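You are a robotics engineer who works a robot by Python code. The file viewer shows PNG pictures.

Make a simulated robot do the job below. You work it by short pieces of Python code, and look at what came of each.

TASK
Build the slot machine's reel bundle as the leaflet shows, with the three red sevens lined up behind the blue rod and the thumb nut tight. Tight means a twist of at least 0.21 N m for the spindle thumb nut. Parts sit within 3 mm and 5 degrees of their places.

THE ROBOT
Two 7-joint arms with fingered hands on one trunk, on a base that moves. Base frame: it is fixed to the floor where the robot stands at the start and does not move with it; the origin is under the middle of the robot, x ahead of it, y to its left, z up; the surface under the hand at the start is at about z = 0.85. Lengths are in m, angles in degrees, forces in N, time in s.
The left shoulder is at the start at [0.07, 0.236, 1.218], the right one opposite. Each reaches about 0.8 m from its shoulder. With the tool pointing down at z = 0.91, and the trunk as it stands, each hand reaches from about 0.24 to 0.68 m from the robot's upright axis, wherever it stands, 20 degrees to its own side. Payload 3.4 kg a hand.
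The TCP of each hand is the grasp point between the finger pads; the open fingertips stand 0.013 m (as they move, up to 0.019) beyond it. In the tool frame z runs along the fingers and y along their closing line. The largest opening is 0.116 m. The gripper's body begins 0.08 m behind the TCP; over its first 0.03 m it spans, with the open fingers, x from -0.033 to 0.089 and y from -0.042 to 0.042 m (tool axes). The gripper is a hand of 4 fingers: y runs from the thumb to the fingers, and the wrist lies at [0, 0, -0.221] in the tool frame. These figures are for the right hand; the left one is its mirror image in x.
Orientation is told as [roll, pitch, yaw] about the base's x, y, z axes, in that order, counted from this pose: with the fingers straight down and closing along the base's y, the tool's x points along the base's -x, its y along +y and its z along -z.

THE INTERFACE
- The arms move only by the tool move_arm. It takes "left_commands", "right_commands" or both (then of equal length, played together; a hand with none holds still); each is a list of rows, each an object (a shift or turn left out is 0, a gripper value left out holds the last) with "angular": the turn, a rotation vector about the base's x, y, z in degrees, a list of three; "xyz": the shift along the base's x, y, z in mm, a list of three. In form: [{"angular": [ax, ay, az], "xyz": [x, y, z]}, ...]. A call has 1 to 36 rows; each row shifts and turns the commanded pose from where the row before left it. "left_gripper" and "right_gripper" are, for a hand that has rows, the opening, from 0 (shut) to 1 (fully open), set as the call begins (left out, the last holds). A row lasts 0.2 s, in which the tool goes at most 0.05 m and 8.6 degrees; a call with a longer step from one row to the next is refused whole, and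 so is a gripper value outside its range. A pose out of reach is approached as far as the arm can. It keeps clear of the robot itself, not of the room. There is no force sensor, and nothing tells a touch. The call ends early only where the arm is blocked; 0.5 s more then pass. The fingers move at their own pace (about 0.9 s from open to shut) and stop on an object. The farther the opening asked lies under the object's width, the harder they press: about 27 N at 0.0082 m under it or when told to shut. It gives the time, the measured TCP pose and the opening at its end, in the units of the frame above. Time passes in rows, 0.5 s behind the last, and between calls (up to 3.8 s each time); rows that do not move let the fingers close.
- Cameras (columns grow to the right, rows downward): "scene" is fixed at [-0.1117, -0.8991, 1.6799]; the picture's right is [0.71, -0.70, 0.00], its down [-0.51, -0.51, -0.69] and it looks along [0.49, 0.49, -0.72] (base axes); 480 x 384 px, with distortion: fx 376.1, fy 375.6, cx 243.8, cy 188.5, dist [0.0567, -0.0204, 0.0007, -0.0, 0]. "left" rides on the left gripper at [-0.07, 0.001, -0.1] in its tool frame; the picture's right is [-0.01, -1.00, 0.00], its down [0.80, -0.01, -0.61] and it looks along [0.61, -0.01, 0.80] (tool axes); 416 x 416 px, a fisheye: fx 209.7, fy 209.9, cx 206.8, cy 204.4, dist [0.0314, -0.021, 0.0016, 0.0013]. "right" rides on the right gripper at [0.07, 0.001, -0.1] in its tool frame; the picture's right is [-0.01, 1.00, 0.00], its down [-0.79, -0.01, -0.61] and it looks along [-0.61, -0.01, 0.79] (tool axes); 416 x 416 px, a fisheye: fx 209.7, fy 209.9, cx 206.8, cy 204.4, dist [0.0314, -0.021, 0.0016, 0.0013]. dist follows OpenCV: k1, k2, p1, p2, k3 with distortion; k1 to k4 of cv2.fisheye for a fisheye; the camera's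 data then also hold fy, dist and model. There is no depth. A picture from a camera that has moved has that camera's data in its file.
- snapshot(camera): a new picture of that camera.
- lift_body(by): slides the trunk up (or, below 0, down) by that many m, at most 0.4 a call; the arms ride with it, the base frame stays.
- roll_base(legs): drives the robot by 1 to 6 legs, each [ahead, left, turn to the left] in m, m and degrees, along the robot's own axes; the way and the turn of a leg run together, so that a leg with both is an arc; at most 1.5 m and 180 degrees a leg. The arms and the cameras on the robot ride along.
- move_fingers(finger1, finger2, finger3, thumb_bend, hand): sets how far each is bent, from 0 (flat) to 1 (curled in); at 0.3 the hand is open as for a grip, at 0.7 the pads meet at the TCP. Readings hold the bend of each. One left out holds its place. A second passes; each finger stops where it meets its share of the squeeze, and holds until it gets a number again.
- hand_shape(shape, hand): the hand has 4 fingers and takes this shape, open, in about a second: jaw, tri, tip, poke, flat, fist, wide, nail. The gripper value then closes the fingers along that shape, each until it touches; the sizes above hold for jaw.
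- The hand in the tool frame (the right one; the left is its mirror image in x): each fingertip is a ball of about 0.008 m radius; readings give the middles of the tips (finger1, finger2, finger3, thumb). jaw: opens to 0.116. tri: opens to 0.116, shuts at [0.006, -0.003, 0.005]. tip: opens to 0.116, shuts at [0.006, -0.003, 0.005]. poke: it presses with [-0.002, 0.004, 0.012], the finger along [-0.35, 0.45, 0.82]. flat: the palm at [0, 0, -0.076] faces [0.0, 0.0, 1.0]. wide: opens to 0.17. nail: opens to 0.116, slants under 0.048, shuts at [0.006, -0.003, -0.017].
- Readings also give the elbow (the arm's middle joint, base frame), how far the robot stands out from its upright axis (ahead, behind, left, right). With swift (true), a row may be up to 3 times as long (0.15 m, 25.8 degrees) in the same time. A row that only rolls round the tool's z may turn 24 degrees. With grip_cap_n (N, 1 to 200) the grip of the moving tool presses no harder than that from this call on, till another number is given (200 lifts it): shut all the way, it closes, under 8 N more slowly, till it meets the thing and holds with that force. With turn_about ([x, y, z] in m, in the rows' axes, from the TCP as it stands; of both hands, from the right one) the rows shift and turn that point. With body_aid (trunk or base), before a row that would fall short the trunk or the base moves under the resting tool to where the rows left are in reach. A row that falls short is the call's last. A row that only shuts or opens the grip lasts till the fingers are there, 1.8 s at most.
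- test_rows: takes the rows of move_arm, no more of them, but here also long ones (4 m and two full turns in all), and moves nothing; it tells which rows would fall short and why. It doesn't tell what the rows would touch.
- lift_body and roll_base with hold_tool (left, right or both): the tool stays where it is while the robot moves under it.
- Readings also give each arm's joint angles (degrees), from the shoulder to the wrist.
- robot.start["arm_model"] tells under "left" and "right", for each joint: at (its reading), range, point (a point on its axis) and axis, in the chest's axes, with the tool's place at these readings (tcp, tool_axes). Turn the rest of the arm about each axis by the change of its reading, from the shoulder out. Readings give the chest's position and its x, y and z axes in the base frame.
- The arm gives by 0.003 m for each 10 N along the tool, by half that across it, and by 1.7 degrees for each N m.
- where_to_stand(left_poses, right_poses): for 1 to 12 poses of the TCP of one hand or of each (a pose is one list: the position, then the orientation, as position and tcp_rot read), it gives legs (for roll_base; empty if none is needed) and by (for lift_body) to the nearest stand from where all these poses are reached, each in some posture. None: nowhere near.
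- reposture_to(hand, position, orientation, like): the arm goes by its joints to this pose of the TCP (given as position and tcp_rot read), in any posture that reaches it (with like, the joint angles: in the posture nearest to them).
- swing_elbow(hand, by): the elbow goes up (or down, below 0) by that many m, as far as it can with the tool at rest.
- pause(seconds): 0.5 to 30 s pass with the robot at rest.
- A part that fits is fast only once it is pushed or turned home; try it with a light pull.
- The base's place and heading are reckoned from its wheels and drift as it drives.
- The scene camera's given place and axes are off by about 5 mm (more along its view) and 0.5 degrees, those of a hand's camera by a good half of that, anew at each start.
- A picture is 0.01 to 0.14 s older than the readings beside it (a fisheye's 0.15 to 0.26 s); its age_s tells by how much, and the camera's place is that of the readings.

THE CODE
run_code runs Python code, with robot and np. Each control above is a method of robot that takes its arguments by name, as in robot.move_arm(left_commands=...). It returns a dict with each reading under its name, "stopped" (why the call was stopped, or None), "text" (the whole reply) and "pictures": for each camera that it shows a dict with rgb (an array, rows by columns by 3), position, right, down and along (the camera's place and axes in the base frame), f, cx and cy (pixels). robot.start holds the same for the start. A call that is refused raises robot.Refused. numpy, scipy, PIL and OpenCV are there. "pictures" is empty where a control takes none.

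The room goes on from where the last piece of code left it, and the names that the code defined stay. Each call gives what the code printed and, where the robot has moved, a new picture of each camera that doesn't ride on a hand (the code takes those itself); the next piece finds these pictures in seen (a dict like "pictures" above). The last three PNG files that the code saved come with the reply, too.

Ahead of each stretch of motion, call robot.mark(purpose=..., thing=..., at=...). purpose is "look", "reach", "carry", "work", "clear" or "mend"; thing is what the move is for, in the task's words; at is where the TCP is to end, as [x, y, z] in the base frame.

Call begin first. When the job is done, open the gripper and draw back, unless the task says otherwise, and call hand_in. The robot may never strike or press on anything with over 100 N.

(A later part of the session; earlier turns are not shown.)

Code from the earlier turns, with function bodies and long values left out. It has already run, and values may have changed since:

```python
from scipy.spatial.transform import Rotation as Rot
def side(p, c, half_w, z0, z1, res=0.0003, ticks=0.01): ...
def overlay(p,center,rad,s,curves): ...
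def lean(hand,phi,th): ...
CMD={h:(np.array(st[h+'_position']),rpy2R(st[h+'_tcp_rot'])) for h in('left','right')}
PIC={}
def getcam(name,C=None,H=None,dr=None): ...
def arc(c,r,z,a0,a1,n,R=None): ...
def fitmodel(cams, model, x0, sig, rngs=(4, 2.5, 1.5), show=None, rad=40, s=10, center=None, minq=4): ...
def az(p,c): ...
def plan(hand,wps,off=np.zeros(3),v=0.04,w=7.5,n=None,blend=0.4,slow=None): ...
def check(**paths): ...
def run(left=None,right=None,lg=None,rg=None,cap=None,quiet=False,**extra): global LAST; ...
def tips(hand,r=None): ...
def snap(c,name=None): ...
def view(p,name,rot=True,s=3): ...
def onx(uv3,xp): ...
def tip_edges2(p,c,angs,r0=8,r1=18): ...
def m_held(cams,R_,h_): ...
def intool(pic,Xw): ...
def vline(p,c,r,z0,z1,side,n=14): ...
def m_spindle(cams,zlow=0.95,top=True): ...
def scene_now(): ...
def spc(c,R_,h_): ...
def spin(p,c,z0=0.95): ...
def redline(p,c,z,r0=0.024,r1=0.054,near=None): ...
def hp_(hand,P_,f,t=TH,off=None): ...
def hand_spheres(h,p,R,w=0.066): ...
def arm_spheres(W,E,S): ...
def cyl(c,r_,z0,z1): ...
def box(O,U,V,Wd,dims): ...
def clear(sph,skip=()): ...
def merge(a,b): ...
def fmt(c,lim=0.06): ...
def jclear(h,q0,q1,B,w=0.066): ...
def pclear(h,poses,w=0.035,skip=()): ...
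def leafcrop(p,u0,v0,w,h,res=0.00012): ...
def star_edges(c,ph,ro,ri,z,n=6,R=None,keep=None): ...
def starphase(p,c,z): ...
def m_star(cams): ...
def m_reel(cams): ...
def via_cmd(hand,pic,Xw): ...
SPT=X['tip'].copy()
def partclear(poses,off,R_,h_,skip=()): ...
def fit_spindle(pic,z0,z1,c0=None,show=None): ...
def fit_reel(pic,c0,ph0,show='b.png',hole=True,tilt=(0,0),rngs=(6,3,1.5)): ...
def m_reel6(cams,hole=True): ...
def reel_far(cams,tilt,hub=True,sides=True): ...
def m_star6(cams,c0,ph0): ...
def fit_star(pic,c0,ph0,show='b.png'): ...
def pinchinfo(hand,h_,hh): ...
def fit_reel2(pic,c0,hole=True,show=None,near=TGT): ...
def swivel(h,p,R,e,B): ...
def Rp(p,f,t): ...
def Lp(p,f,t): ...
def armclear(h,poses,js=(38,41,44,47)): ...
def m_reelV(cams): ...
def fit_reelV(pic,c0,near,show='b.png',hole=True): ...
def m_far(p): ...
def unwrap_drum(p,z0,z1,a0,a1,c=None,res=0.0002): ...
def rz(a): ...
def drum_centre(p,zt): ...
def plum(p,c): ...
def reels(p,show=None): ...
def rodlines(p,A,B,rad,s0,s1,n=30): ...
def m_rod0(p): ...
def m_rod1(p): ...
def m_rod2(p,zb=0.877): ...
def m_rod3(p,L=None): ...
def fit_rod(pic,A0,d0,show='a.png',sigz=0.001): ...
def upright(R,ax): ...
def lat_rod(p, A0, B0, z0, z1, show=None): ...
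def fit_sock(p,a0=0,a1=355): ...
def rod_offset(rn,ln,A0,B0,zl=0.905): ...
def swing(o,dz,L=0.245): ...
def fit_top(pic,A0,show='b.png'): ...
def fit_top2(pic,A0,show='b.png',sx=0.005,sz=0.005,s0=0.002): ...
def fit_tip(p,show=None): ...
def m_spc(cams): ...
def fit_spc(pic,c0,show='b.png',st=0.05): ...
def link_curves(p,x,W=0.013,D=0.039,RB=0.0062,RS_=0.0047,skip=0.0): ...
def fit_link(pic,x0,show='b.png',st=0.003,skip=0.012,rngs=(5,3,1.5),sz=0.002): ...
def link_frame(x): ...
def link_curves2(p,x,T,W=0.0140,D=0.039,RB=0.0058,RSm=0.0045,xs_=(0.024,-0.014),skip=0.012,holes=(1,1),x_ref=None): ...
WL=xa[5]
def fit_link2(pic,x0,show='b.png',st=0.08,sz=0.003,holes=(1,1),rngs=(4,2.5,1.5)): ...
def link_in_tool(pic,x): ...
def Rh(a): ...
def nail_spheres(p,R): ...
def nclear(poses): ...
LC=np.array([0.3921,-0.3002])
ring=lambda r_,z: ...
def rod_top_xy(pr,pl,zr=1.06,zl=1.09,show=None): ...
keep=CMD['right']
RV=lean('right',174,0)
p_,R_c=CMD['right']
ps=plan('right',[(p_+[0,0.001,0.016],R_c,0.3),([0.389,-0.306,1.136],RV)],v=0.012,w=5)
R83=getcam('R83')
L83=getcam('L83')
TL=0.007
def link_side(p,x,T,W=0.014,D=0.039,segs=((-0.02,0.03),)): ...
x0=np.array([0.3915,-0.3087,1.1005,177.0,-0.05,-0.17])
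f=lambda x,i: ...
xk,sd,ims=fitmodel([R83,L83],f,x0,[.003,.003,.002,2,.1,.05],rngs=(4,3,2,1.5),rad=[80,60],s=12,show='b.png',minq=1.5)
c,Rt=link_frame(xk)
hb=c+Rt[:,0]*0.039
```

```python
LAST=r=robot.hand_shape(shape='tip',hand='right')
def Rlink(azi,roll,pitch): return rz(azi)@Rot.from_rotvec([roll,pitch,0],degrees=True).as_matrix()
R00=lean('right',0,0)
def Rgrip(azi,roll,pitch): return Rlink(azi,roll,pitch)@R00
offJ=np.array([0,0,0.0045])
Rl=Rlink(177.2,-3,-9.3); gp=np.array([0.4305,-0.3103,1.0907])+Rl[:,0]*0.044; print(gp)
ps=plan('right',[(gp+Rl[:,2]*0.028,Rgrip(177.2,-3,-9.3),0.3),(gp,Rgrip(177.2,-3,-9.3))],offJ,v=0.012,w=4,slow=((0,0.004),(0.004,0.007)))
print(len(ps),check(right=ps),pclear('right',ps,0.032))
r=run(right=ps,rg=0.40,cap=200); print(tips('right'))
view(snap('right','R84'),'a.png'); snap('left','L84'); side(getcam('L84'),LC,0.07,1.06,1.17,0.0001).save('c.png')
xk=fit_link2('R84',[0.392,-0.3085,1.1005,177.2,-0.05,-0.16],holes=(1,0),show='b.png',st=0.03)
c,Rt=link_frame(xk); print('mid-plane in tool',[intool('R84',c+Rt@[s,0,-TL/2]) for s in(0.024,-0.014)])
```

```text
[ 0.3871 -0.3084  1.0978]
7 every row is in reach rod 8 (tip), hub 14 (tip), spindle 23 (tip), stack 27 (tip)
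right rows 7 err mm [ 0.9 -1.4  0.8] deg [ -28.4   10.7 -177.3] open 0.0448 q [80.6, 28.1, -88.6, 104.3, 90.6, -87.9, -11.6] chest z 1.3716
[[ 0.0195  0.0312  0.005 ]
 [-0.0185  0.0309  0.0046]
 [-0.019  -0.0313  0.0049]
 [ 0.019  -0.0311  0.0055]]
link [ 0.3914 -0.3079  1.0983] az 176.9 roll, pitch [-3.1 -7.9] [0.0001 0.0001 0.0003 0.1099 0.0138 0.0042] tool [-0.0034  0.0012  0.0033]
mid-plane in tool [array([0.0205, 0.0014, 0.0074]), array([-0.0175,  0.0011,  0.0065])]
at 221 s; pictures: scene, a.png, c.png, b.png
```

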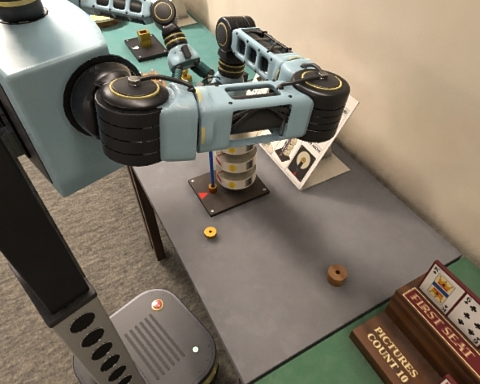

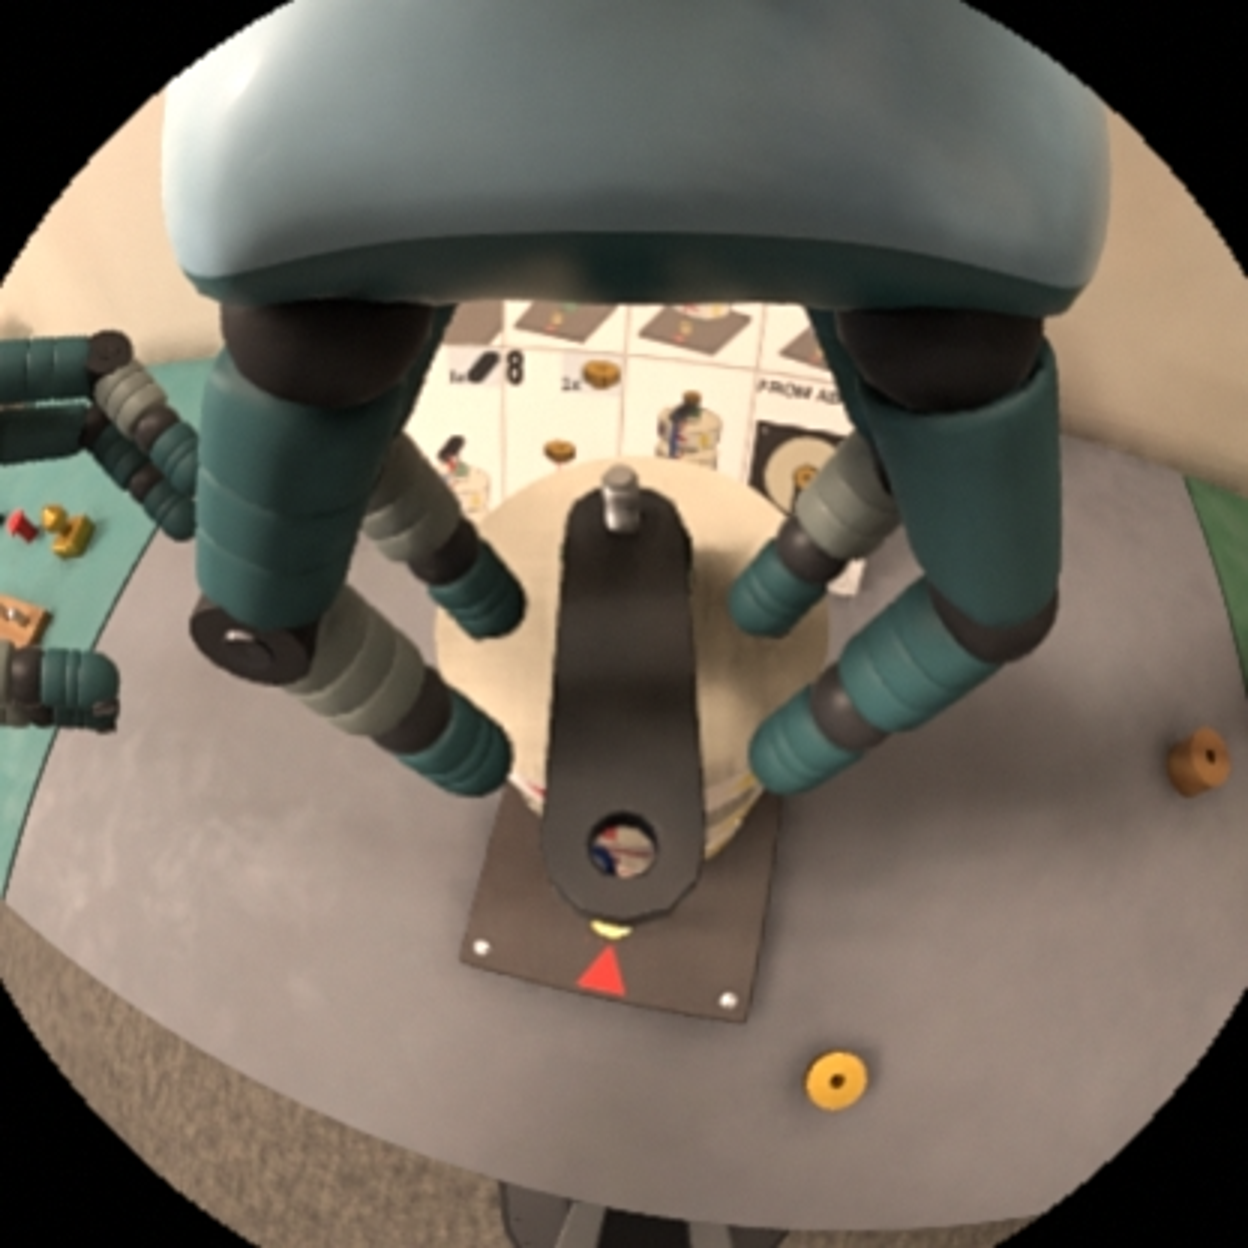

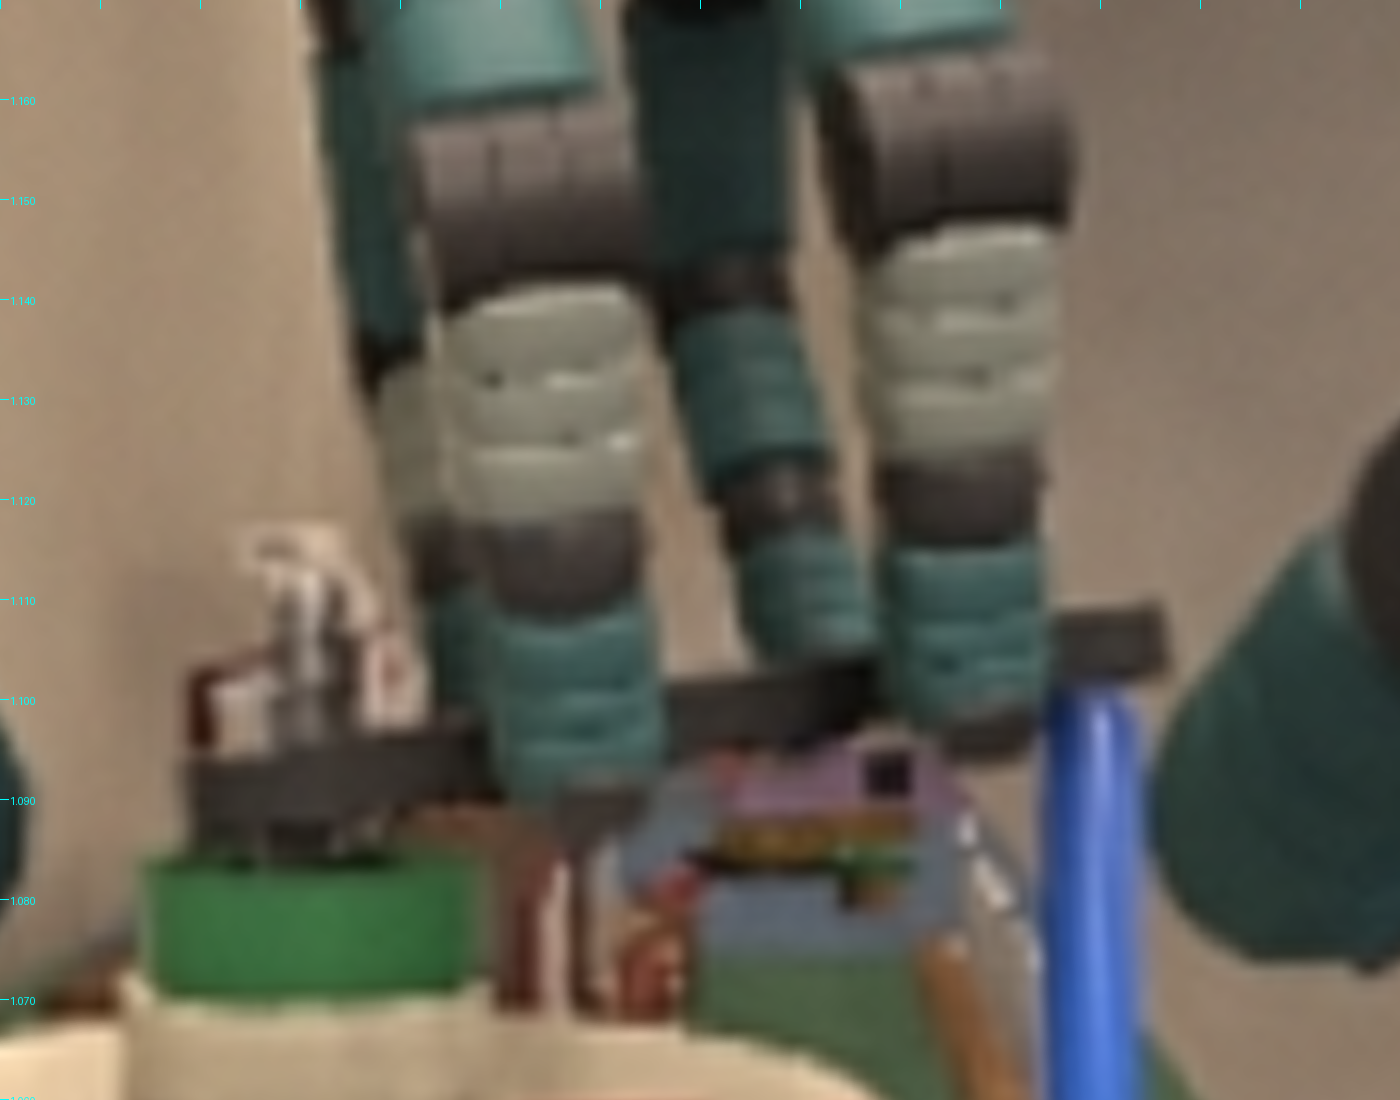

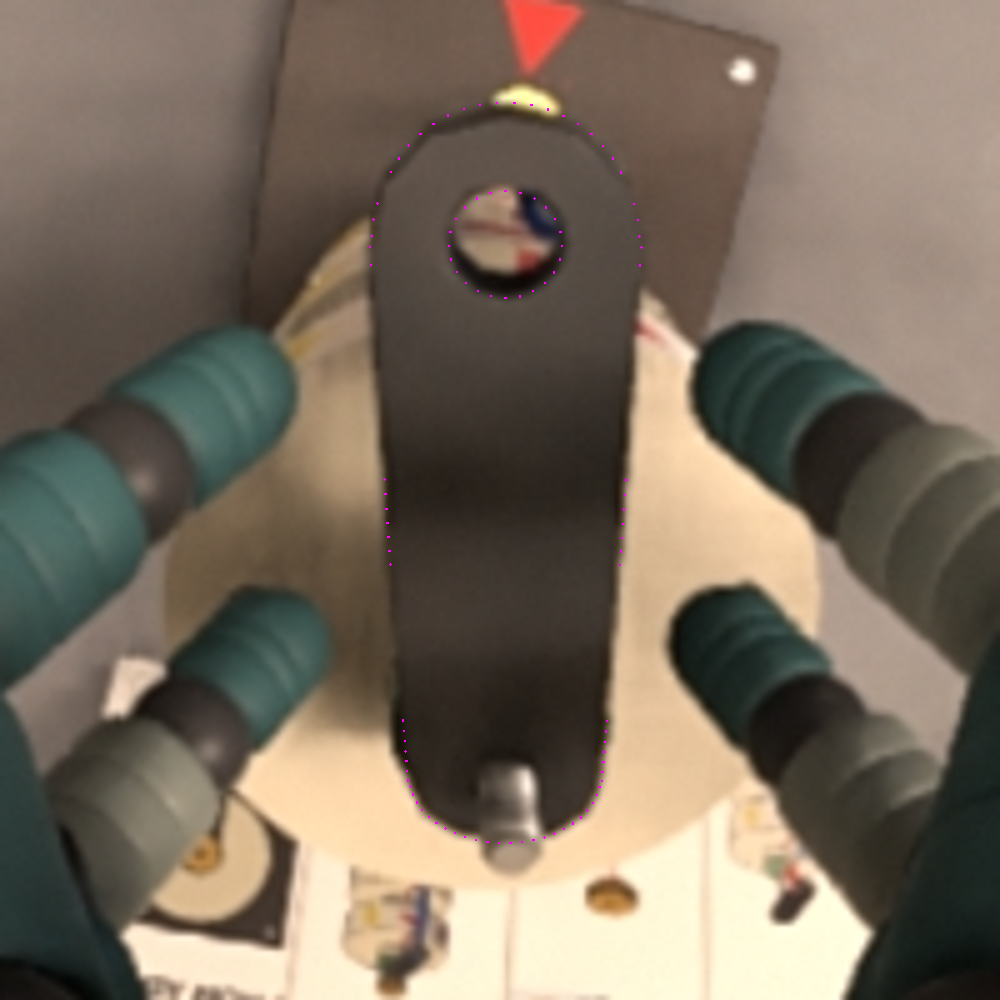

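```python
RH0=lean('right',0,0); R00=np.diag([-1.,1,-1])
def Rgrip(azi,roll,pitch): return Rlink(azi,roll,pitch)@RH0
p_,R_c=CMD['right']; pn=p_+R_c@[0,0.0012,0.0031]
r=run(right=[(pn,R_c)]*5,rg=0.15,cap=12); print(tips('right'))
view(snap('right','R85'),'a.png'); snap('left','L85'); side(getcam('L85'),LC,0.07,1.06,1.17,0.0001).save('c.png')
xk=fit_link2('R85',xk,holes=(1,0),show='b.png',st=0.05)
c,Rt=link_frame(xk); print('mid-plane in tool',[intool('R85',c+Rt@[s,0,-TL/2]) for s in(0.024,-0.014)])
```

```text
right rows 5 err mm [ 0.5 -0.3  0.3] deg [-0.  -0.2  0.2] open 0.025 q [80.3, 27.7, -88.9, 104.1, 90.2, -87.6, -11.5] chest z 1.3716
[[ 0.0189  0.0204  0.0031]
 [-0.018   0.0181  0.0046]
 [-0.0187 -0.0189  0.0034]
 [ 0.0181 -0.0196  0.0036]]
link [ 0.3913 -0.3077  1.1004] az 176.5 roll, pitch [-2.4 -8.4] [0.0001 0.0001 0.0003 0.1326 0.0153 0.0043] tool [-0.003   0.0002 -0.0022]
mid-plane in tool [array([0.0209, 0.0006, 0.0017]), array([-0.0171,  0.    ,  0.0011])]
at 222 s; pictures: scene, a.png, c.png, b.png
```

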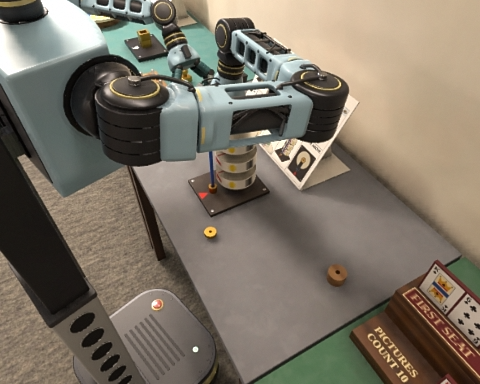

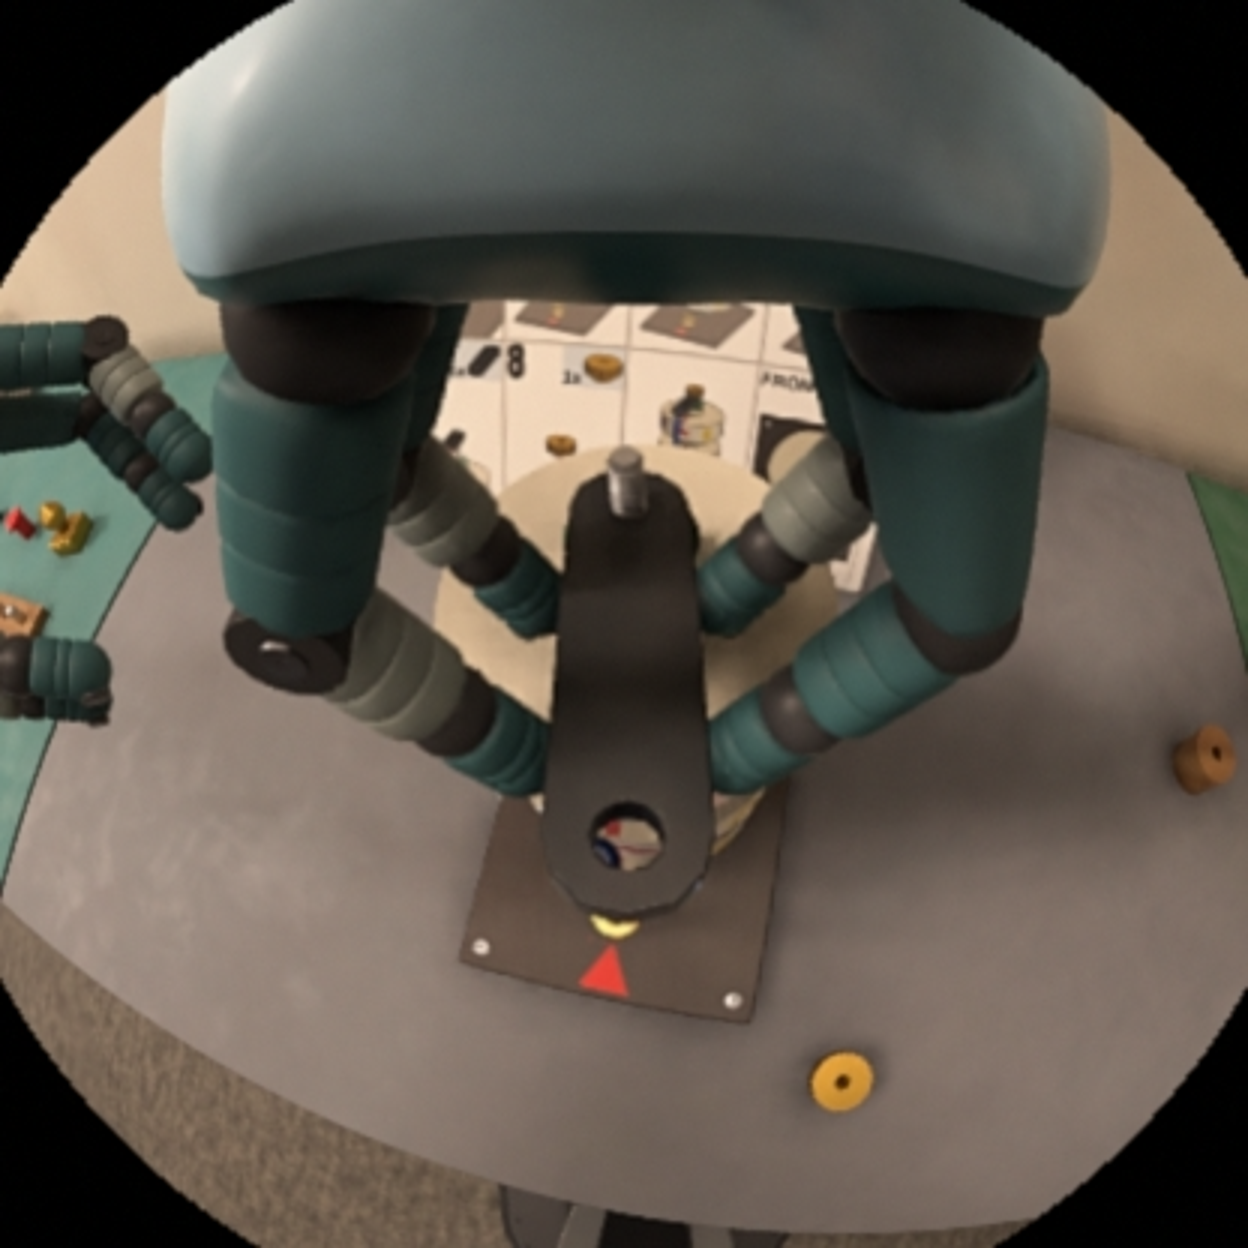

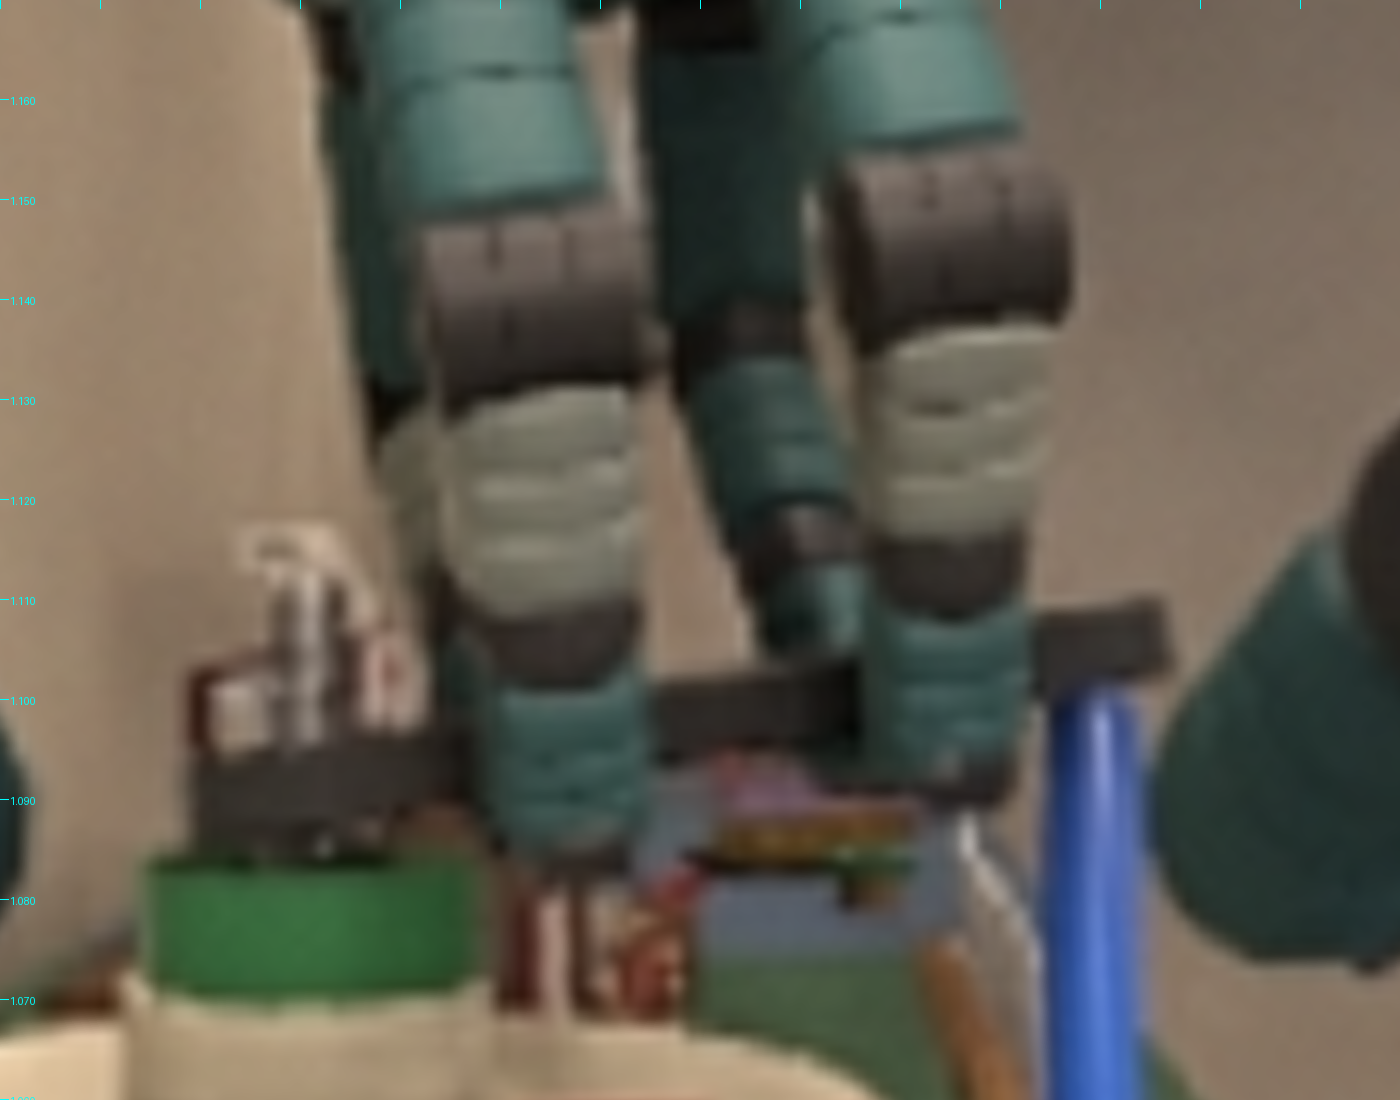

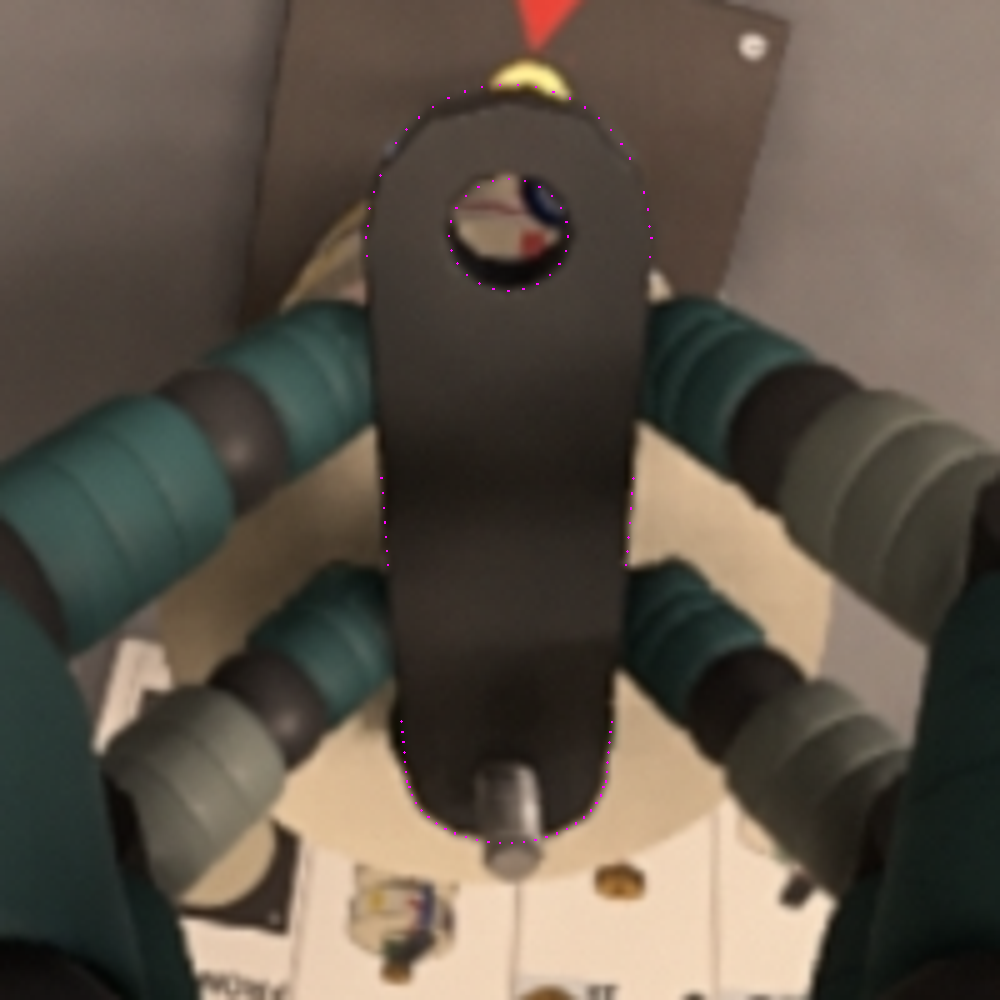

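```python
R85=getcam('R85'); c,Rt=link_frame(xk); hb=c+Rt[:,0]*0.039
def f(x,i): return [arc([x[0],x[1],0],0.005,1.0968,285,355,14)]
x,sd,ims=fitmodel([R85],f,[0.3505,-0.2995],[.003,.003],rngs=(4,3,2,1.5),rad=26,s=18,center=hb,show=None); print(x,sd,np.linalg.norm(x-SPT[:2]),np.degrees(np.arctan2(*(x-SPT[:2])[::-1])))
tt=np.radians(np.linspace(0,350,40)); ring=lambda r_,z:np.stack([0.039+r_*np.cos(tt),r_*np.sin(tt),0*tt+z],1)@Rt.T+c
overlay(R85,hb,26,18,[ring(0.0058,0),ring(0.0058,-0.006),arc([x[0],x[1],0],0.005,1.0968,0,350,36),arc([x[0],x[1],0],0.0037,1.099,0,350,24)]).save('a.png')
print('big hole top',hb,'bottom',hb-Rt[:,2]*TL,'small',c-Rt[:,0]*0.039); print(fit_tip(R85))
Pa,Pb,t,sd=lat_rod(getcam('L85'),[x[0],x[1],1.099],[0.354,-0.2898,0.884],0.92,1.09); print(Pa,Pb,t,'left cam: offset of the assumed top',(np.array([x[0],x[1],1.09])-Pb)@t)
rodxy=x
```

```text
[ 0.3492 -0.2987] [0.0001 0.0001] 0.0810979086663187 171.33100917091116
big hole top [ 0.3528 -0.3054  1.106 ] bottom [ 0.3518 -0.3051  1.0991] small [ 0.4298 -0.31    1.0947]
(array([ 0.4274, -0.31  ,  1.1133]), array([0.0012, 0.0001, 0.0012]))
[ 0.3542 -0.2917  0.92  ] [ 0.3506 -0.2988  1.09  ] [-0.9231  0.3844  0.    ] left cam: offset of the assumed top 0.0013197068721437254
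at 222 s; pictures: a.png
```

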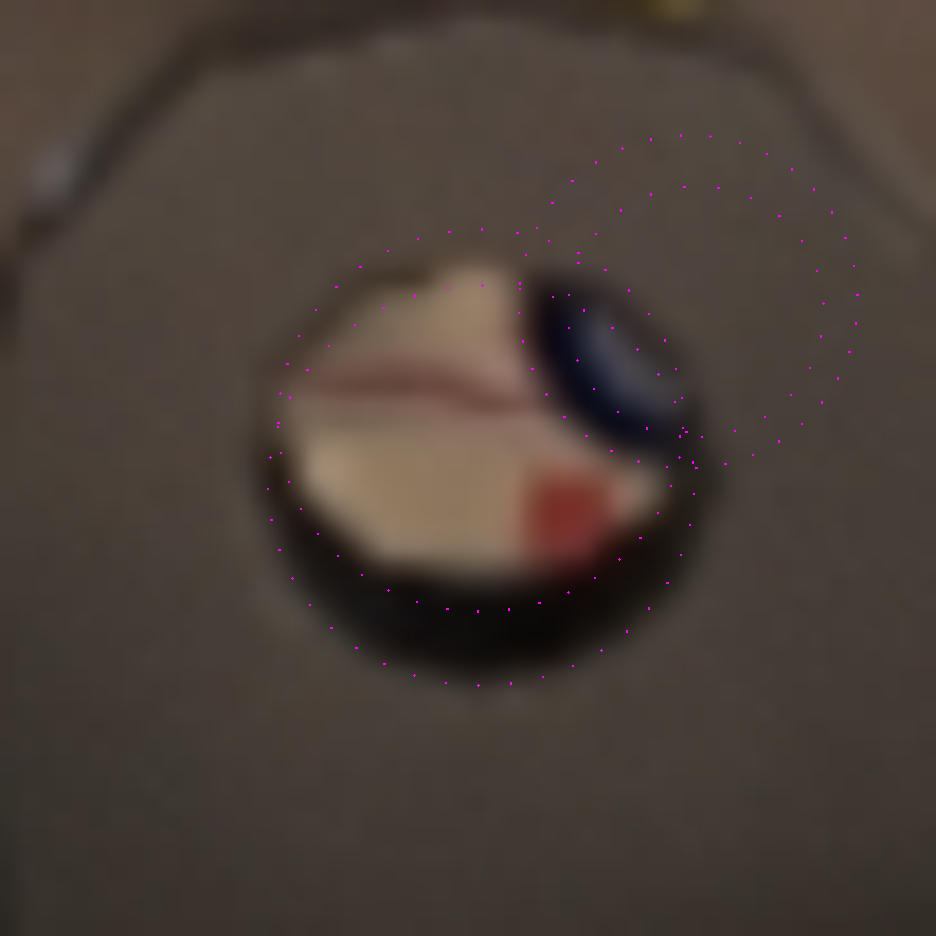

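```python
Smid=c-Rt[:,0]*0.039-Rt[:,2]*TL/2; sT=intool('R85',Smid); S0=CMD['right'][0]+CMD['right'][1]@sT; print(S0)
RT=PIC['R85']['R'].T@Rlink(176.5,-2.4,-9.0)
def LP(azi,roll,pitch,dz,dxy=(0,0)):
    R=Rlink(azi,roll,pitch)@RT.T; return S0+[dxy[0],dxy[1],dz]-R@sT,R
seq=[(176.5,-2.4,-8.5,0.0),(174.5,-2.2,-8.5,0.0),(172.0,-2,-8.5,0.0),(170.0,-1.6,-8.5,0.0),(169.8,-1,-7.5,0.005),(168.5,0,-5.0,0.0092),(166.3,0,-4,0.0102),(164.8,0,-4,0.0102)]
ps=[LP(*s) for s in seq]
print(np.degrees(Rot.from_matrix(LP(176.5,-2.4,-9,0)[1]@CMD['right'][1].T).magnitude()),check(right=ps))
r=run(right=ps); print(tips('right'))
view(snap('right','R86'),'a.png'); snap('left','L86'); side(getcam('L86'),LC,0.07,1.06,1.17,0.0001).save('c.png')
xk=fit_link2('R86',[0.3922,-0.3003,1.1075,164.8,0,-0.07],holes=(1,0),show='b.png',st=0.05)
```

```text
[ 0.4288 -0.3094  1.0918]
0.1147253686987429 every row is in reach
right rows 8 err mm [ 1.1 -0.4  0.3] deg [-0.1  0.1 -0. ] open 0.025 q [81.9, 25.6, -89.4, 106.5, 86.3, -88.5, 5.0] chest z 1.3716
[[ 0.0189  0.0204  0.0031]
 [-0.0187  0.0191  0.0041]
 [-0.0187 -0.0189  0.0034]
 [ 0.0181 -0.0196  0.0036]]
link [ 0.3918 -0.2993  1.1079] az 164.6 roll, pitch [-0.3 -4.1] [0.0001 0.0001 0.0002 0.0808 0.0133 0.0032] tool [-0.0028  0.0003 -0.0028]
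at 224 s; pictures: scene, a.png, c.png, b.png
```

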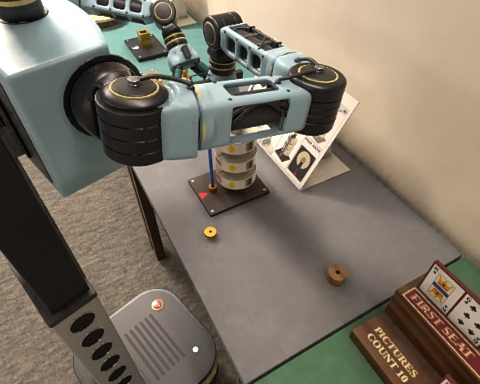

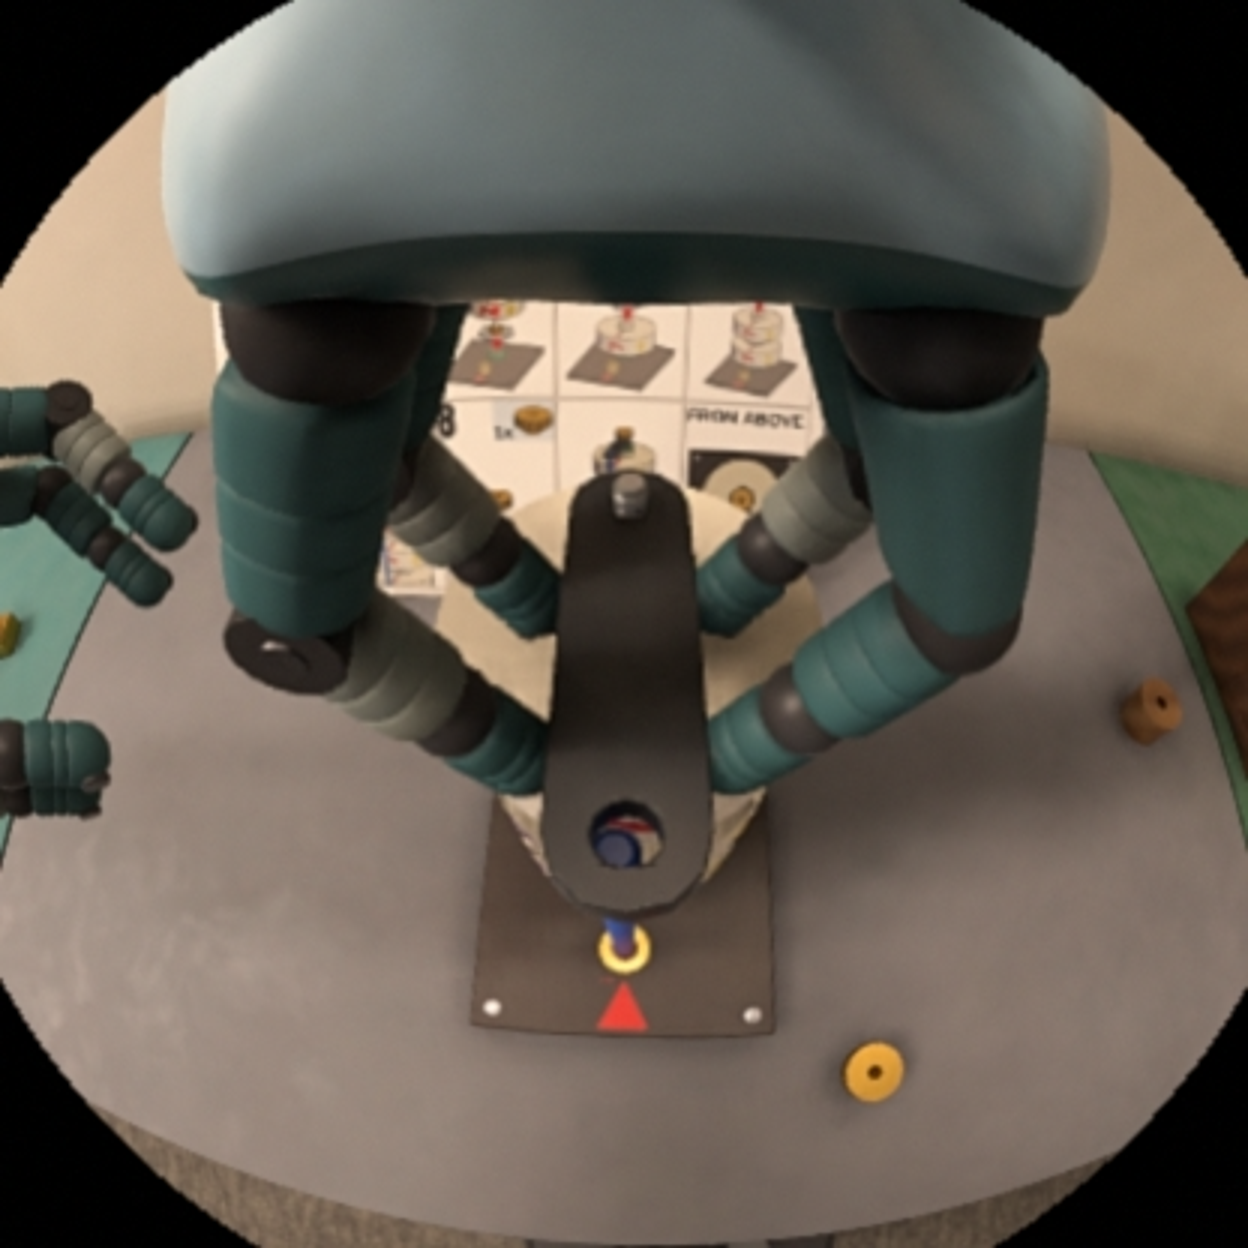

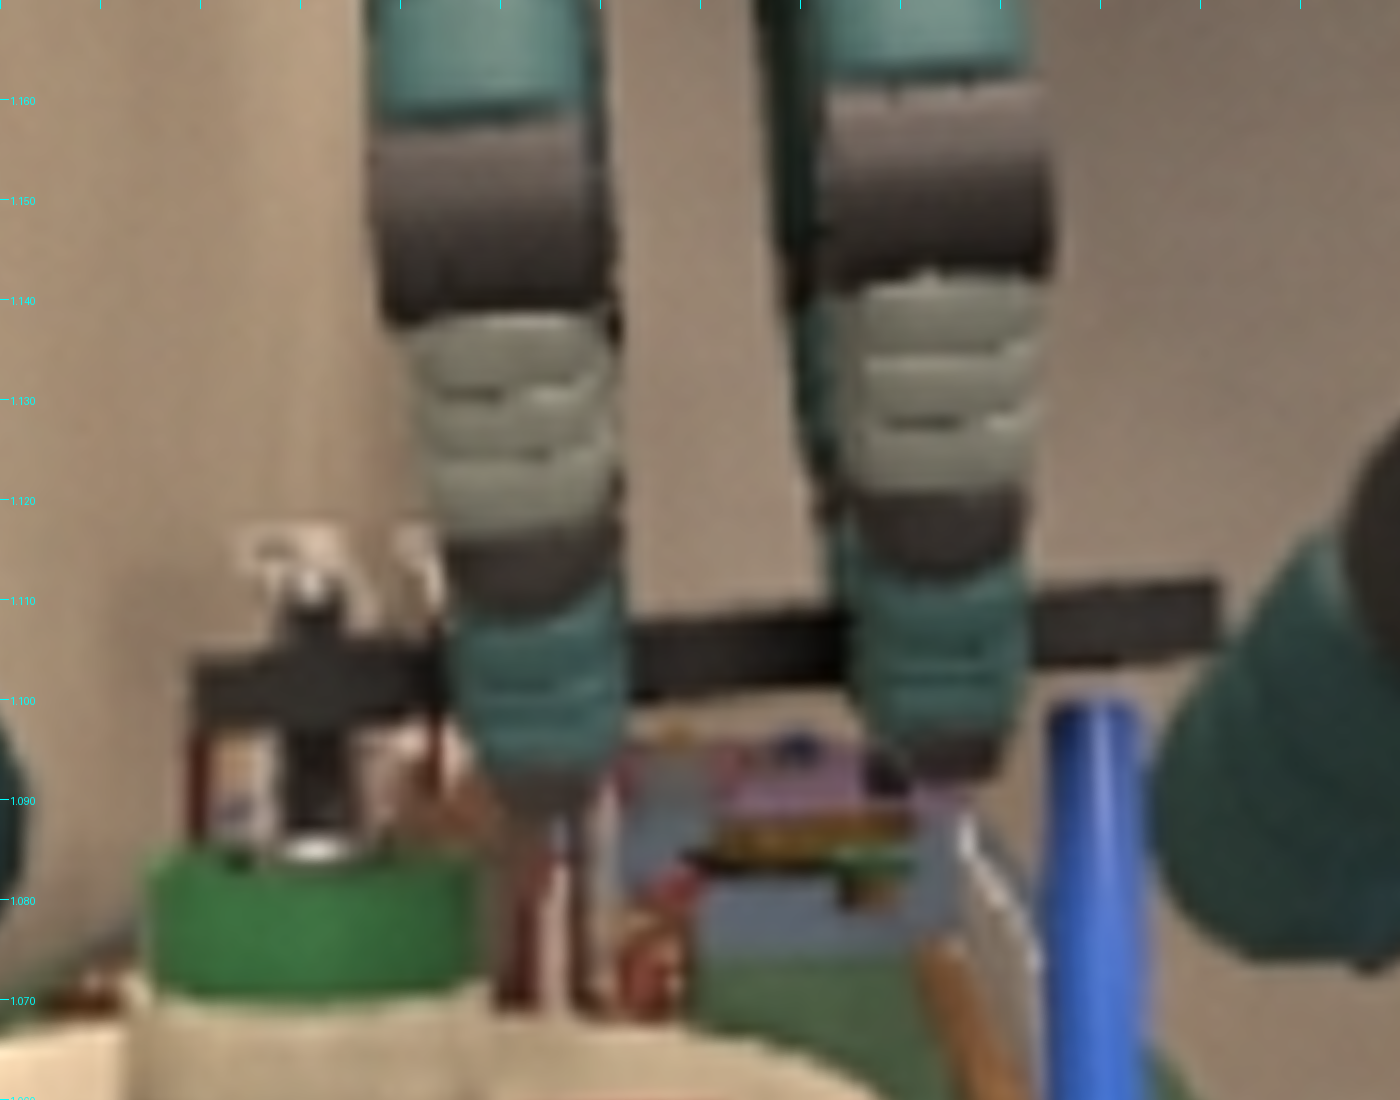

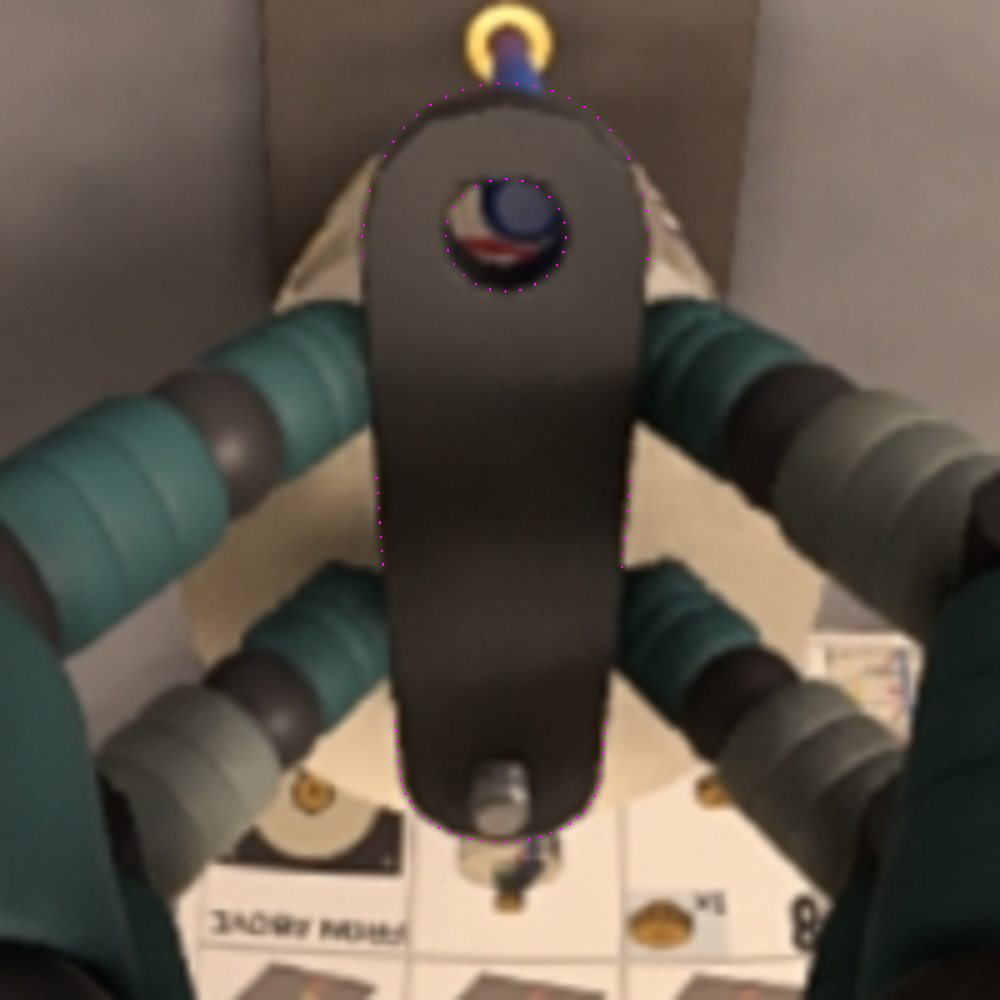

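```python
seq=[(163.6,0,-4,0.0102),(163.6,0,-2.5,0.0095),(163.6,0,-1,0.008),(163.8,0,0,0.006)]
r=run(right=[LP(*s) for s in seq]); print(tips('right'))
view(snap('right','R87'),'a.png'); snap('left','L87'); side(getcam('L87'),LC,0.07,1.06,1.17,0.0001).save('c.png')
xk=fit_link2('R87',[0.3922,-0.3003,1.1005,164,0,0],holes=(0,0),show='b.png',st=0.05)
```

```text
right rows 4 err mm [ 0.3 -0.2  0.5] deg [-0.  -0.2 -0.3] open 0.025 q [83.7, 25.4, -92.1, 109.4, 83.0, -86.8, 9.6] chest z 1.3696
[[ 0.0189  0.0204  0.0031]
 [-0.0187  0.0191  0.0041]
 [-0.0187 -0.0189  0.0034]
 [ 0.0181 -0.0196  0.0036]]
link [ 0.3914 -0.2986  1.1024] az 163.4 roll, pitch [-2.1 -0.5] [0.0001 0.0001 0.0003 0.0694 0.0146 0.0049] tool [-0.0029  0.0002 -0.0038]
at 225 s; pictures: scene, a.png, c.png, b.png
```

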